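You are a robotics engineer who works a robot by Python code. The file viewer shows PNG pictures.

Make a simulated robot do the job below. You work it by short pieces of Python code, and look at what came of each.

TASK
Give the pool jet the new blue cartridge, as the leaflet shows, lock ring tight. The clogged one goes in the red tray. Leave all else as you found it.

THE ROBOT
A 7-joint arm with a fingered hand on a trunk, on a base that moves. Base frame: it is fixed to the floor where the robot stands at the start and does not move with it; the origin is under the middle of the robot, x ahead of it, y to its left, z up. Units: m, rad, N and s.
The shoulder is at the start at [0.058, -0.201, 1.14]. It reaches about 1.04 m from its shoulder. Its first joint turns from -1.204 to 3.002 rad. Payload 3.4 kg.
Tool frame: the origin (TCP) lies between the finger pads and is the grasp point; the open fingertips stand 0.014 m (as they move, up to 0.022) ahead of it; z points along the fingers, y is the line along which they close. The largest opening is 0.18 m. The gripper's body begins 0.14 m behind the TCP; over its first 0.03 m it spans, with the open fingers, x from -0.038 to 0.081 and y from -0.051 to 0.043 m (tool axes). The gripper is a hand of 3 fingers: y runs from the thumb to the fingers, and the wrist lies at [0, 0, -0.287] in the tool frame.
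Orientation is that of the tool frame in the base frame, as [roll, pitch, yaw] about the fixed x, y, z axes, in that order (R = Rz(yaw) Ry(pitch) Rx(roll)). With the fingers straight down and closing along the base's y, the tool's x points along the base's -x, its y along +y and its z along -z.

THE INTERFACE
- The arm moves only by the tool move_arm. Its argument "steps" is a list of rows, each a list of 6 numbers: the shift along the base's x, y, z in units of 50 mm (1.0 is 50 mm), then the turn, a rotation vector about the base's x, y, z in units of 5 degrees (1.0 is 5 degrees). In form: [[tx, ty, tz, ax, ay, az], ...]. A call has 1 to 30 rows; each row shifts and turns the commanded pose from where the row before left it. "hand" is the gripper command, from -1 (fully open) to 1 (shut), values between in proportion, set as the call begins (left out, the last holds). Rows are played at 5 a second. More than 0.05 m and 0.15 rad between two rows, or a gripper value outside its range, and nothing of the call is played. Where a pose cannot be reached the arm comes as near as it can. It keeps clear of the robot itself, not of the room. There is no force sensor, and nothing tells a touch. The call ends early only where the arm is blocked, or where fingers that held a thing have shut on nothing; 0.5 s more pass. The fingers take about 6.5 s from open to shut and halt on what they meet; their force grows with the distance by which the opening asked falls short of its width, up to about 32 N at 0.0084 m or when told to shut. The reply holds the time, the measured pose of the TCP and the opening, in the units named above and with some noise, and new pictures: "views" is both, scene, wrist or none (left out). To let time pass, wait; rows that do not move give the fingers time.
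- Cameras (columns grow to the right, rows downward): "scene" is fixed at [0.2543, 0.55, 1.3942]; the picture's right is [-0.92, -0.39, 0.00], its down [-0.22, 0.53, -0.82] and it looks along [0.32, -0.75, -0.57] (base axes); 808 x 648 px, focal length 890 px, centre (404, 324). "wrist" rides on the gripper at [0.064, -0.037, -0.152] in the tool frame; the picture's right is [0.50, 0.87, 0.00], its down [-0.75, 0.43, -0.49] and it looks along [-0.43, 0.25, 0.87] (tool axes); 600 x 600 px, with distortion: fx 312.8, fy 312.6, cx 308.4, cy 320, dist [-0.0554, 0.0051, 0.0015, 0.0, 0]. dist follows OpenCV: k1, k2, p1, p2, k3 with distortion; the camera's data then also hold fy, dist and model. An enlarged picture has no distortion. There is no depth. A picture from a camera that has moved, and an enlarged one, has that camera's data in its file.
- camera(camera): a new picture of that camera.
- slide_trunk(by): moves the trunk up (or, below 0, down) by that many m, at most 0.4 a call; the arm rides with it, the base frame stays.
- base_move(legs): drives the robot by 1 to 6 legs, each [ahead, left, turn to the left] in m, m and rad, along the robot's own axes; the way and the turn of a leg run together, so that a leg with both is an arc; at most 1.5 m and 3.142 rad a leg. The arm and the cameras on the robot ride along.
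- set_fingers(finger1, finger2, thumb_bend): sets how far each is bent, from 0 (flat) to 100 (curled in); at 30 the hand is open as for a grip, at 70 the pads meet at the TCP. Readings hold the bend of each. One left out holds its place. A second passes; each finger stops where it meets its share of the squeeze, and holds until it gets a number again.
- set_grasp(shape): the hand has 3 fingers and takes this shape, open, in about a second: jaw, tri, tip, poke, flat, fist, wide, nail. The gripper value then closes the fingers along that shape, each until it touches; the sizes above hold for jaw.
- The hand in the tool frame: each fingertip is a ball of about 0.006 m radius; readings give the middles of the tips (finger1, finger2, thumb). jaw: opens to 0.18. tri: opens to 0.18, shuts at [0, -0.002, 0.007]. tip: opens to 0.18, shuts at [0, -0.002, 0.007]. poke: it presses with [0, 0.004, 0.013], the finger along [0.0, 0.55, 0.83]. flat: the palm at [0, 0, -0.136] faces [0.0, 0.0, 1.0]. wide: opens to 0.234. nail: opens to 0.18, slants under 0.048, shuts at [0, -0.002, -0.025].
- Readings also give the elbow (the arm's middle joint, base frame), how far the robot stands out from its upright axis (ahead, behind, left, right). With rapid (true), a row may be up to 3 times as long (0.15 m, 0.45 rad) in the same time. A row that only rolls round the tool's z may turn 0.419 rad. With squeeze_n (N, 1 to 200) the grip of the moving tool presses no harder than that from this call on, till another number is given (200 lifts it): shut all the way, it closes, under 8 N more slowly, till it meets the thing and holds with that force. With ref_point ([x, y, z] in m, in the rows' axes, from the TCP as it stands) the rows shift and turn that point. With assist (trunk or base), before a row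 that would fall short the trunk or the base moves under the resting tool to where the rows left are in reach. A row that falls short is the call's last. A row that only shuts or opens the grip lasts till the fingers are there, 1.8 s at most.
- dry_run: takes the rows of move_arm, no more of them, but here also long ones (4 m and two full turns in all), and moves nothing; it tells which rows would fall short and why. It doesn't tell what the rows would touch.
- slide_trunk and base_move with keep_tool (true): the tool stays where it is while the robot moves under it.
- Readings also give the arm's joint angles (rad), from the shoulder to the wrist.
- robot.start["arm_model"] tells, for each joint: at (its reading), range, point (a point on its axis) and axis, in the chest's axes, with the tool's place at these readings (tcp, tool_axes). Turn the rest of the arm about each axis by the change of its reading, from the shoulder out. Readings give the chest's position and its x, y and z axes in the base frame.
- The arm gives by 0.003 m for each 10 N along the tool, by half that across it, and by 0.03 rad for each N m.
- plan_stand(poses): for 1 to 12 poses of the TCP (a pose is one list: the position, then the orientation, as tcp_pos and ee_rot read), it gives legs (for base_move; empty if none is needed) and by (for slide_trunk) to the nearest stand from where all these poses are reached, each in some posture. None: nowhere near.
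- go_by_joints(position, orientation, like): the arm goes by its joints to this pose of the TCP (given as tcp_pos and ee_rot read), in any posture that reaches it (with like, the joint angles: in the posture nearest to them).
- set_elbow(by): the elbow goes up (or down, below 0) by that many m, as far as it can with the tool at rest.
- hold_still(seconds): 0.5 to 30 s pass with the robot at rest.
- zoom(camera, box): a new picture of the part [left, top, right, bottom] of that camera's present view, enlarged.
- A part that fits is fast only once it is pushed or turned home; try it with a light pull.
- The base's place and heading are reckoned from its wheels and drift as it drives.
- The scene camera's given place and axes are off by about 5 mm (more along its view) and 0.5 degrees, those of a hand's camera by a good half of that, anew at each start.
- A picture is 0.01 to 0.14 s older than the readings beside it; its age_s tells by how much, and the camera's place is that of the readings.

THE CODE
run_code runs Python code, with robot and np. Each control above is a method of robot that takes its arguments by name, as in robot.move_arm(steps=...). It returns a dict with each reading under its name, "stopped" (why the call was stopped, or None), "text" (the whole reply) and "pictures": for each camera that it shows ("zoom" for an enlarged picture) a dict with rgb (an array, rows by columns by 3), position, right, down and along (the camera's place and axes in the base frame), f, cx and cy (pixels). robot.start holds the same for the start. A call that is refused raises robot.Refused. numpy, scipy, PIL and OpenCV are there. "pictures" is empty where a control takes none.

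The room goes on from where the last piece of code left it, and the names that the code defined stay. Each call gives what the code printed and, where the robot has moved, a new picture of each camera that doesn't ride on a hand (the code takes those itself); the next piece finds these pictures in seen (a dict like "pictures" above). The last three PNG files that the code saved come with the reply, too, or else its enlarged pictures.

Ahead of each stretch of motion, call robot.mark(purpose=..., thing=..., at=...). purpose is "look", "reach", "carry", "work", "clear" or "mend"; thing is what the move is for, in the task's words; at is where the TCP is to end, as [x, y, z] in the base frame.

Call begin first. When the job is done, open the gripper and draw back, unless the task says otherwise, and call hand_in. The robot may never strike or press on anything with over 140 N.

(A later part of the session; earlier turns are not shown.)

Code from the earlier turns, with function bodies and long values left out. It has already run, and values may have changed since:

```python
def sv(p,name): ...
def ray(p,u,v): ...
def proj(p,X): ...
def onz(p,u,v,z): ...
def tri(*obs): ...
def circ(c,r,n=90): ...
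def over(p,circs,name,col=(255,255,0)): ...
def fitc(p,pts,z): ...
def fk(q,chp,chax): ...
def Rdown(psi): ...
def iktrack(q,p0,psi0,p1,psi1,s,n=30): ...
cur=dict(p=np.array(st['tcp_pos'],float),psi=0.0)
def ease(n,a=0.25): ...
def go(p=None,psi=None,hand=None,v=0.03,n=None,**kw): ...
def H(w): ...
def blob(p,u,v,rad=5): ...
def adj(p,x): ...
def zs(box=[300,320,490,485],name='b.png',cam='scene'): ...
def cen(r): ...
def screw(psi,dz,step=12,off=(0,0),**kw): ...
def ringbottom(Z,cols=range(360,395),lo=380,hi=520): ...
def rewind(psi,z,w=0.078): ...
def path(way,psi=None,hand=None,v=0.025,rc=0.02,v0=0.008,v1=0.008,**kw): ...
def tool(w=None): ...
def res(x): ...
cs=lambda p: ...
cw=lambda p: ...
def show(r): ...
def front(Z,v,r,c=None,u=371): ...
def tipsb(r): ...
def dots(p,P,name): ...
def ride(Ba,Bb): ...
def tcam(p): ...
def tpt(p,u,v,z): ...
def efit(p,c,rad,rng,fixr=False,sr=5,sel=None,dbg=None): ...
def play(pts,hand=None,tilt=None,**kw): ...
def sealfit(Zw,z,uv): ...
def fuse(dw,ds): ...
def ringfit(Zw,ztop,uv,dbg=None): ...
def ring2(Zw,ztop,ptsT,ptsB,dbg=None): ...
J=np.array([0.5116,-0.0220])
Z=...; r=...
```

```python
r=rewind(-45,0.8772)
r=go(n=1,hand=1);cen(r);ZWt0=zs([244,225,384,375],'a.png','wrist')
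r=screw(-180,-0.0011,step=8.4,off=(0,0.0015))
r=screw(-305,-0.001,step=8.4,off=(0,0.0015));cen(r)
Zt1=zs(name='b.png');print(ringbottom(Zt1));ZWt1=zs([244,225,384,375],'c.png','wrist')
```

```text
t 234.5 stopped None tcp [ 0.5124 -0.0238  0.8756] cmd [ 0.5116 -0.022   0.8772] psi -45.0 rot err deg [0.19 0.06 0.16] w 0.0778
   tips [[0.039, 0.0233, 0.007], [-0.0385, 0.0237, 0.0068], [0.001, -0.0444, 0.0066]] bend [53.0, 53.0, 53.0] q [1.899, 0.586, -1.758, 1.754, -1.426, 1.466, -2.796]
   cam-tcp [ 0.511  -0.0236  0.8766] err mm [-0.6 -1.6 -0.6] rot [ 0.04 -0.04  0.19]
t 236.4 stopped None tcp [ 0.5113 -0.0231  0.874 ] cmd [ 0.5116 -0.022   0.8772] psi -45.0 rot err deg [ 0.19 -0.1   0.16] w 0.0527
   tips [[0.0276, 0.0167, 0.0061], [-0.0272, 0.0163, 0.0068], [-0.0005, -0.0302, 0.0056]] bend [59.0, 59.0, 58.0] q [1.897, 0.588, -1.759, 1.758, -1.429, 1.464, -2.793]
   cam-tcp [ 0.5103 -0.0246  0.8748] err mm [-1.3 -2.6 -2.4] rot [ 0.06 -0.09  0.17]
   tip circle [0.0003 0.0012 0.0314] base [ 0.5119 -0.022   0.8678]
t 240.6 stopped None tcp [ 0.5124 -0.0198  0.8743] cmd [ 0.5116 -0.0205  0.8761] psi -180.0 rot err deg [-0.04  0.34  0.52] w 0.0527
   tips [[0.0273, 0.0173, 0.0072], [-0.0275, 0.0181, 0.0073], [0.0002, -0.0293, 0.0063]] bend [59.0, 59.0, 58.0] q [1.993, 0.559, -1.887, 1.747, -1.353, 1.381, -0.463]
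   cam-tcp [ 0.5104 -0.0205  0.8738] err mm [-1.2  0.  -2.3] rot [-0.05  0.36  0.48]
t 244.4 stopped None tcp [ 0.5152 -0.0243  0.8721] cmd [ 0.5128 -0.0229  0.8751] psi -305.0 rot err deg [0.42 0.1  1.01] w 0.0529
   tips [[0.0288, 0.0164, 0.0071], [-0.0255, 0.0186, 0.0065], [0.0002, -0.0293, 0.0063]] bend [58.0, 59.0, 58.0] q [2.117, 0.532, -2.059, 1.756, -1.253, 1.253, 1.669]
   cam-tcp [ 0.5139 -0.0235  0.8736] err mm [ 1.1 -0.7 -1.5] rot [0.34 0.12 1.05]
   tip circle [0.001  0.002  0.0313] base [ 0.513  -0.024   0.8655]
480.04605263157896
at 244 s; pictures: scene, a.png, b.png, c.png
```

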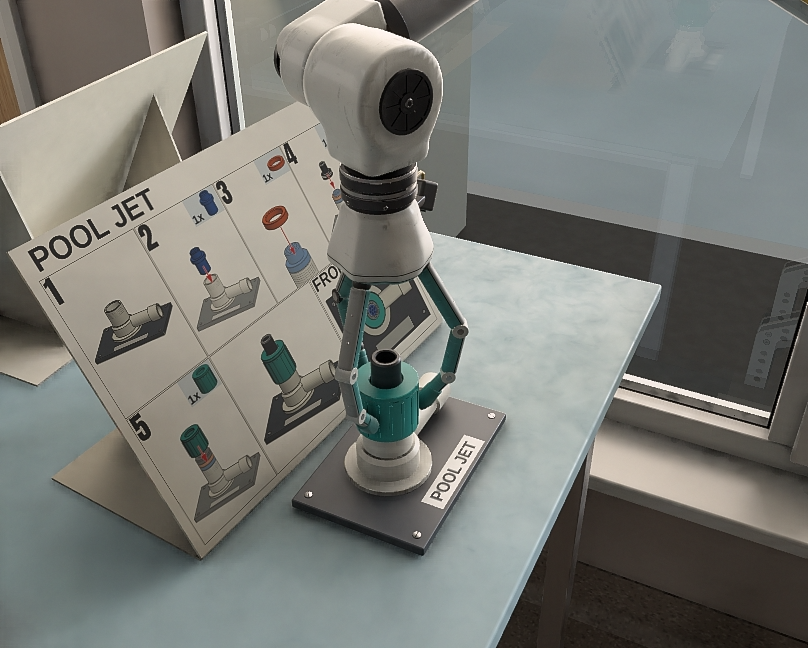

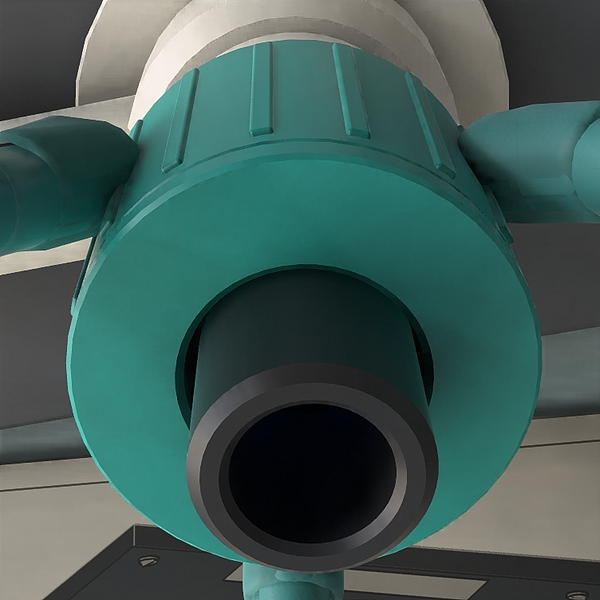

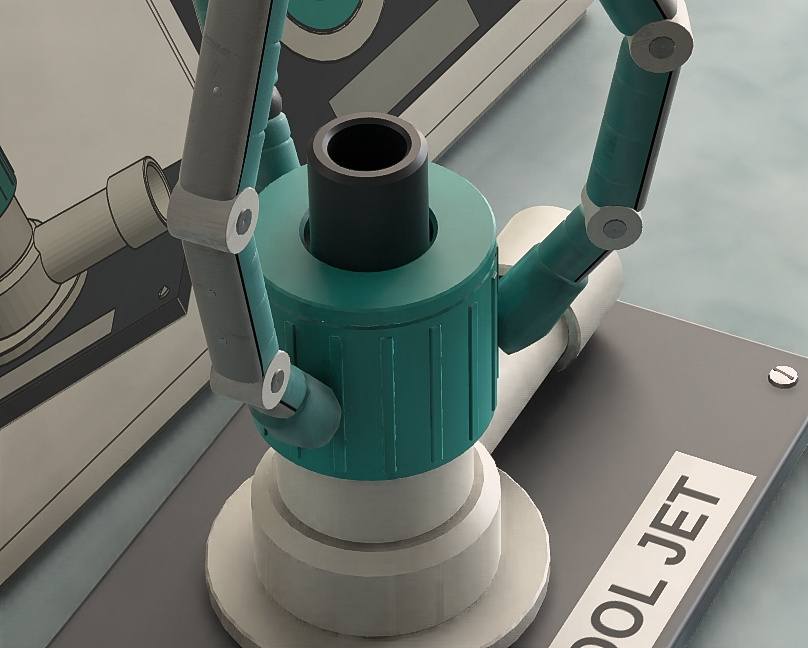

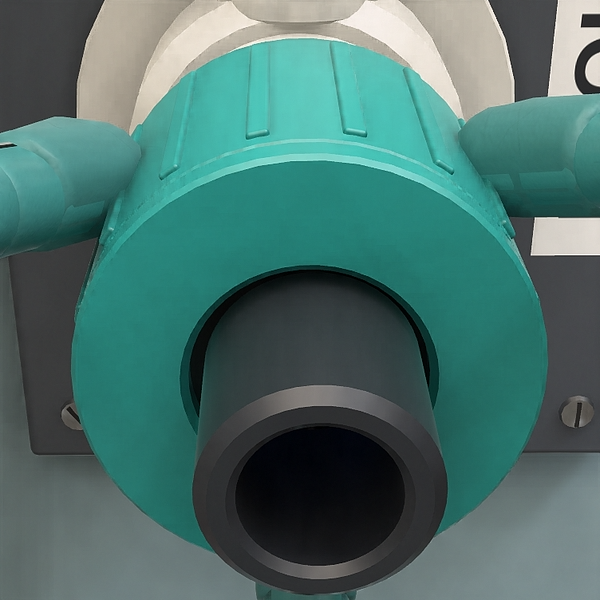

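```python
r=screw(-321,-0.0006,step=4,off=(0,0.0015));cen(r)
Zt2=zs(name='b.png');print(ringbottom(Zt2));ZWt2=zs([244,225,384,375],'c.png','wrist')
```

```text
t 245.8 stopped None tcp [ 0.515  -0.0248  0.872 ] cmd [ 0.5125 -0.0232  0.8745] psi -321.0 rot err deg [ 0.39 -0.05  1.08] w 0.0531
   tips [[0.0287, 0.0158, 0.0066], [-0.0261, 0.0194, 0.0057], [0.0002, -0.0293, 0.0063]] bend [58.0, 59.0, 58.0] q [2.136, 0.525, -2.089, 1.761, -1.241, 1.229, 1.943]
   cam-tcp [ 0.5144 -0.0238  0.8731] err mm [ 1.8 -0.6 -1.4] rot [ 0.53 -0.07  1.04]
   tip circle [0.0003 0.0022 0.0315] base [ 0.5134 -0.0233  0.8658]
480.39220831651187
at 246 s; pictures: scene, b.png, c.png
```

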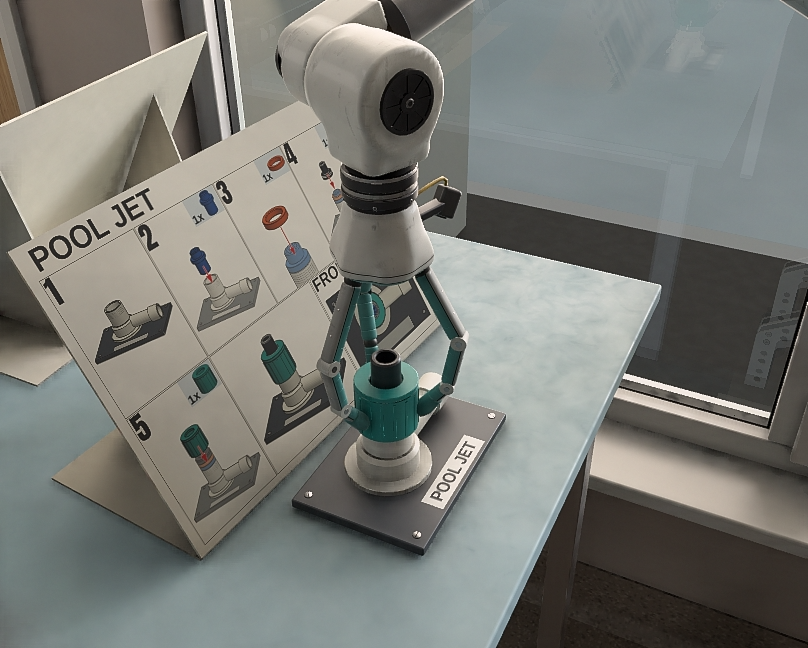

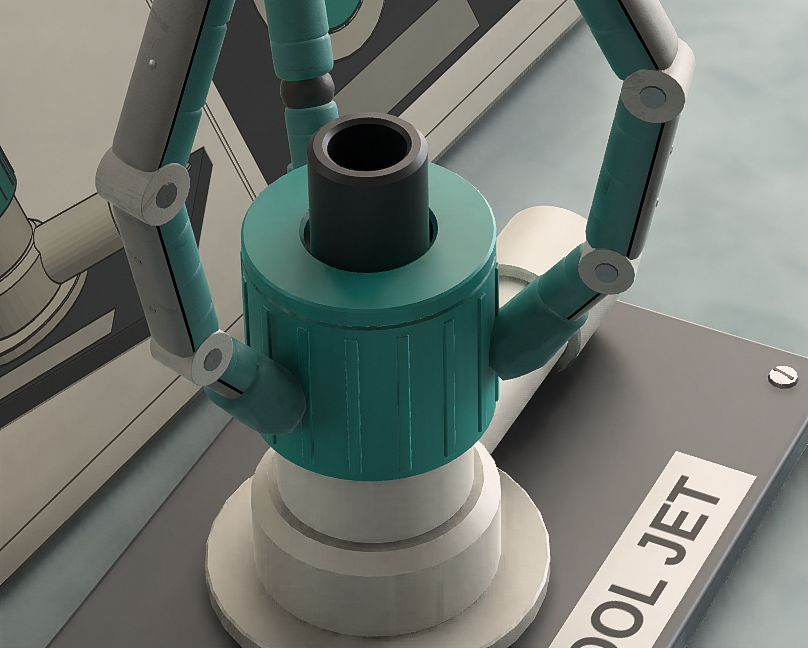

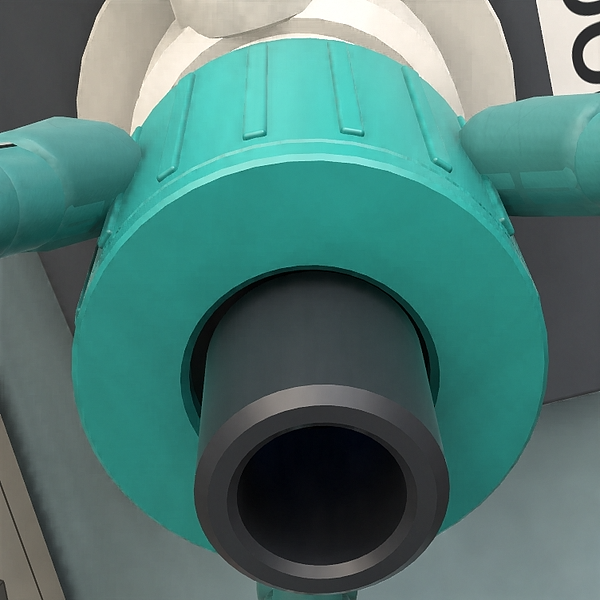

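```python
r=screw(-333,-0.0003,step=3,off=(0,0.0015));cen(r)
Zt3=zs(name='b.png');print(ringbottom(Zt3));ZWt3=zs([244,225,384,375],'c.png','wrist')
```

```text
t 247.3 stopped None tcp [ 0.5131 -0.0244  0.872 ] cmd [ 0.5123 -0.0233  0.8742] psi -333.0 rot err deg [0.1  0.12 1.74] w 0.0531
   tips [[0.0291, 0.0102, 0.0053], [-0.0235, 0.0222, 0.0059], [0.0002, -0.0293, 0.0063]] bend [59.0, 59.0, 58.0] q [2.147, 0.517, -2.105, 1.761, -1.229, 1.222, 2.138]
   cam-tcp [ 0.5121 -0.0247  0.8729] err mm [-0.1 -1.4 -1.3] rot [0.18 0.06 1.74]
   tip circle [-0.0005  0.0016  0.0309] base [ 0.5128 -0.0228  0.8662]
480.41459943066286
at 247 s; pictures: scene, b.png, c.png
```

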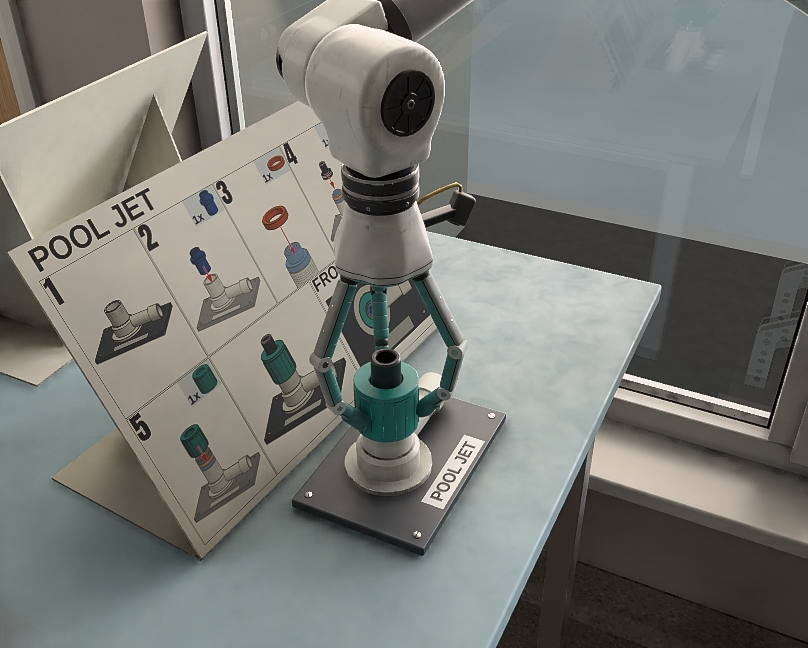

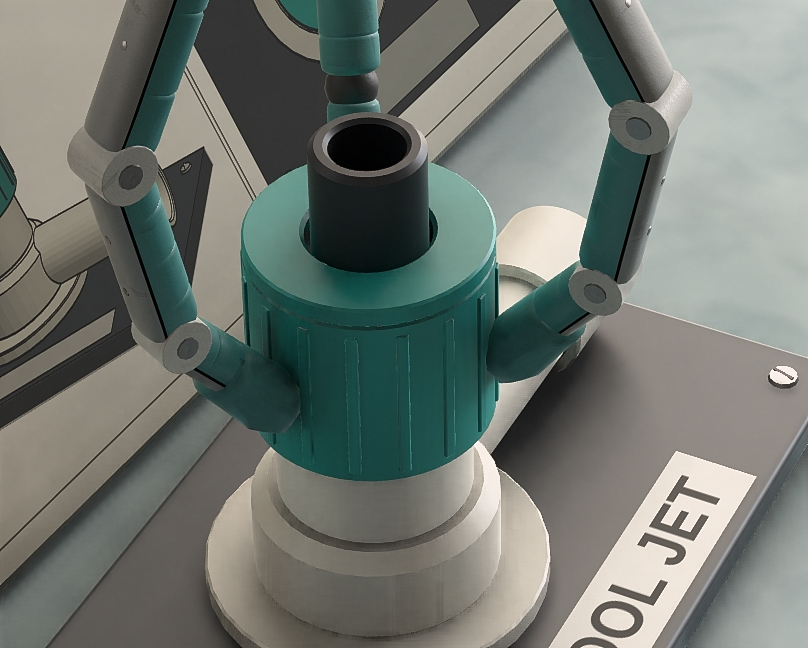

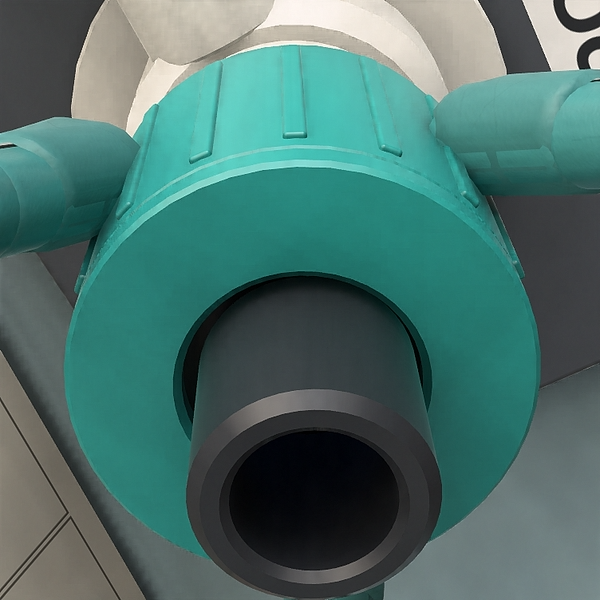

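```python
robot.mark(purpose='clear',thing='lock ring',at=[0.44,0.03,1.04])
r=go(n=1,hand=H(0.08))
r=path([[J[0],J[1],0.99],[0.44,0.03,1.04]],hand=-1,rc=0.04,v=0.02,views='both')
sv(r['pictures']['wrist'],'a.png');Zf=zs(name='b.png');print(ringbottom(Zf))
u,v=proj(cw(r['pictures']['wrist']),[0.785,0.342,0.81])[0];print(u,v)
zs([int(u-60),int(v-60),int(u+60),int(min(v+60,600))],'c.png','wrist');
```

```text
t 248.6 stopped None tcp [ 0.5136 -0.0242  0.8719] cmd [ 0.5123 -0.0233  0.8742] psi -333.0 rot err deg [0.26 0.07 0.31] w 0.0793
   tips [[0.0402, 0.023, 0.0075], [-0.0398, 0.0236, 0.0066], [-0.0003, -0.0467, 0.0077]] bend [52.0, 52.0, 52.0] q [2.149, 0.517, -2.108, 1.759, -1.227, 1.22, 2.161]
   cam-tcp [ 0.5127 -0.0241  0.8725] err mm [ 0.5 -0.7 -1.7] rot [0.28 0.07 0.26]
t 251.9 stopped None tcp [0.4408 0.0288 1.0364] cmd [0.44 0.03 1.04] psi -333.0 rot err deg [0.21 0.04 0.31] w 0.1791
   tips [[0.0826, 0.0476, 0.0075], [-0.0849, 0.0486, 0.0076], [-0.0002, -0.097, 0.0073]] bend [30.0, 30.0, 28.0] q [2.407, 0.454, -1.946, 1.808, -0.963, 1.421, 2.271]
   cam-tcp [0.4398 0.0295 1.0371] err mm [-0.2 -0.5 -2.9] rot [0.13 0.09 0.32]
480.40929041697143
244.64603617146912 460.64568247043445
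at 252 s; pictures: scene, a.png, b.png, c.png
```

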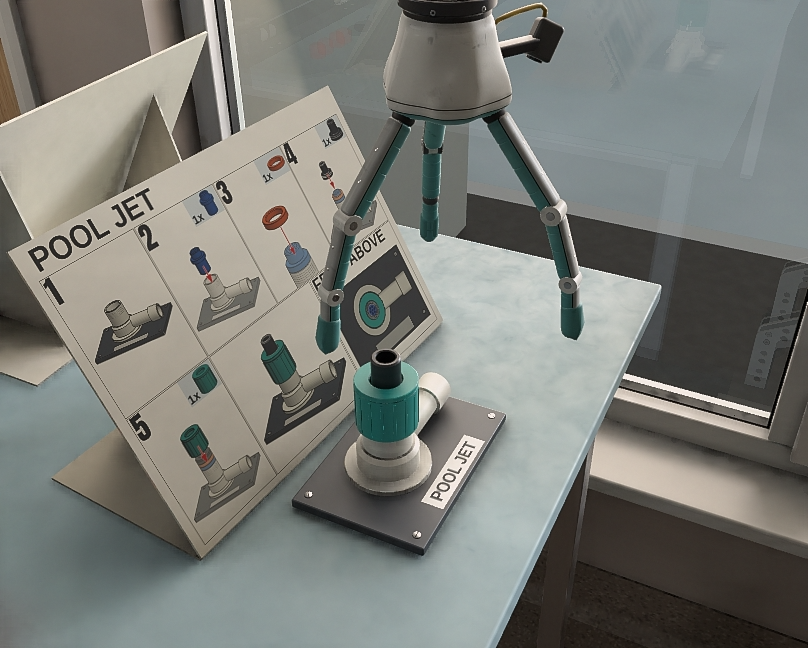

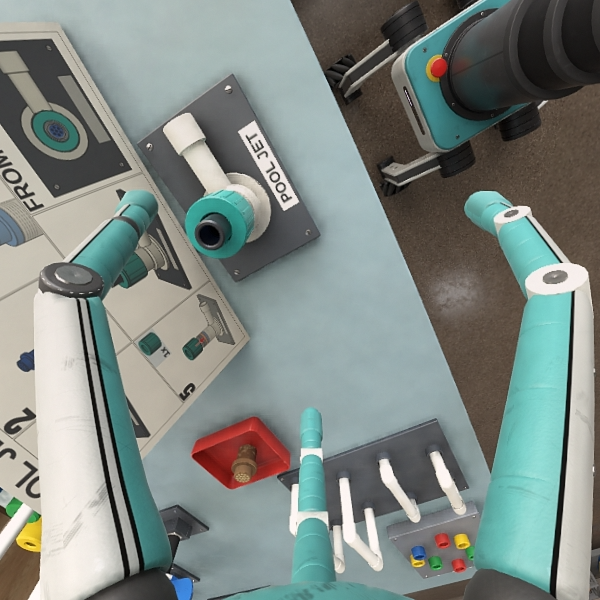

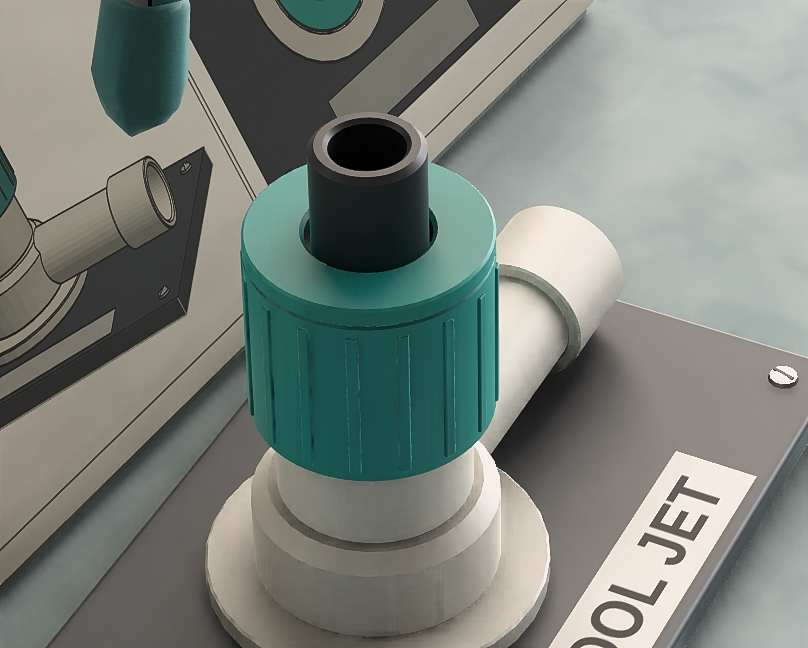

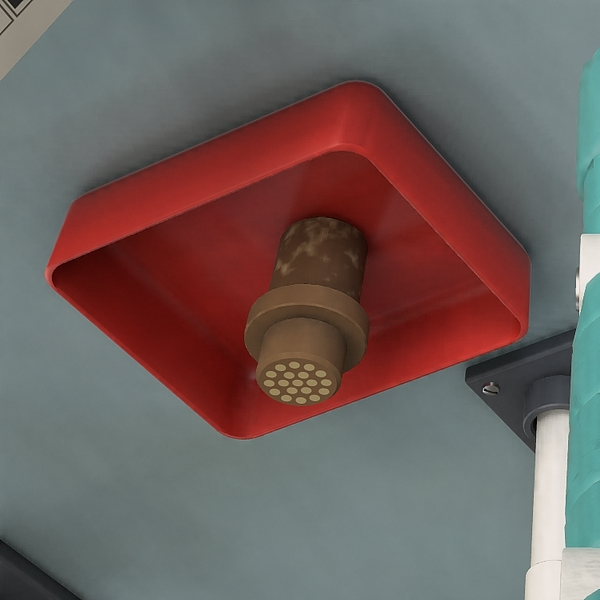

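Request:
hand_in()

```text
Handed in.
```

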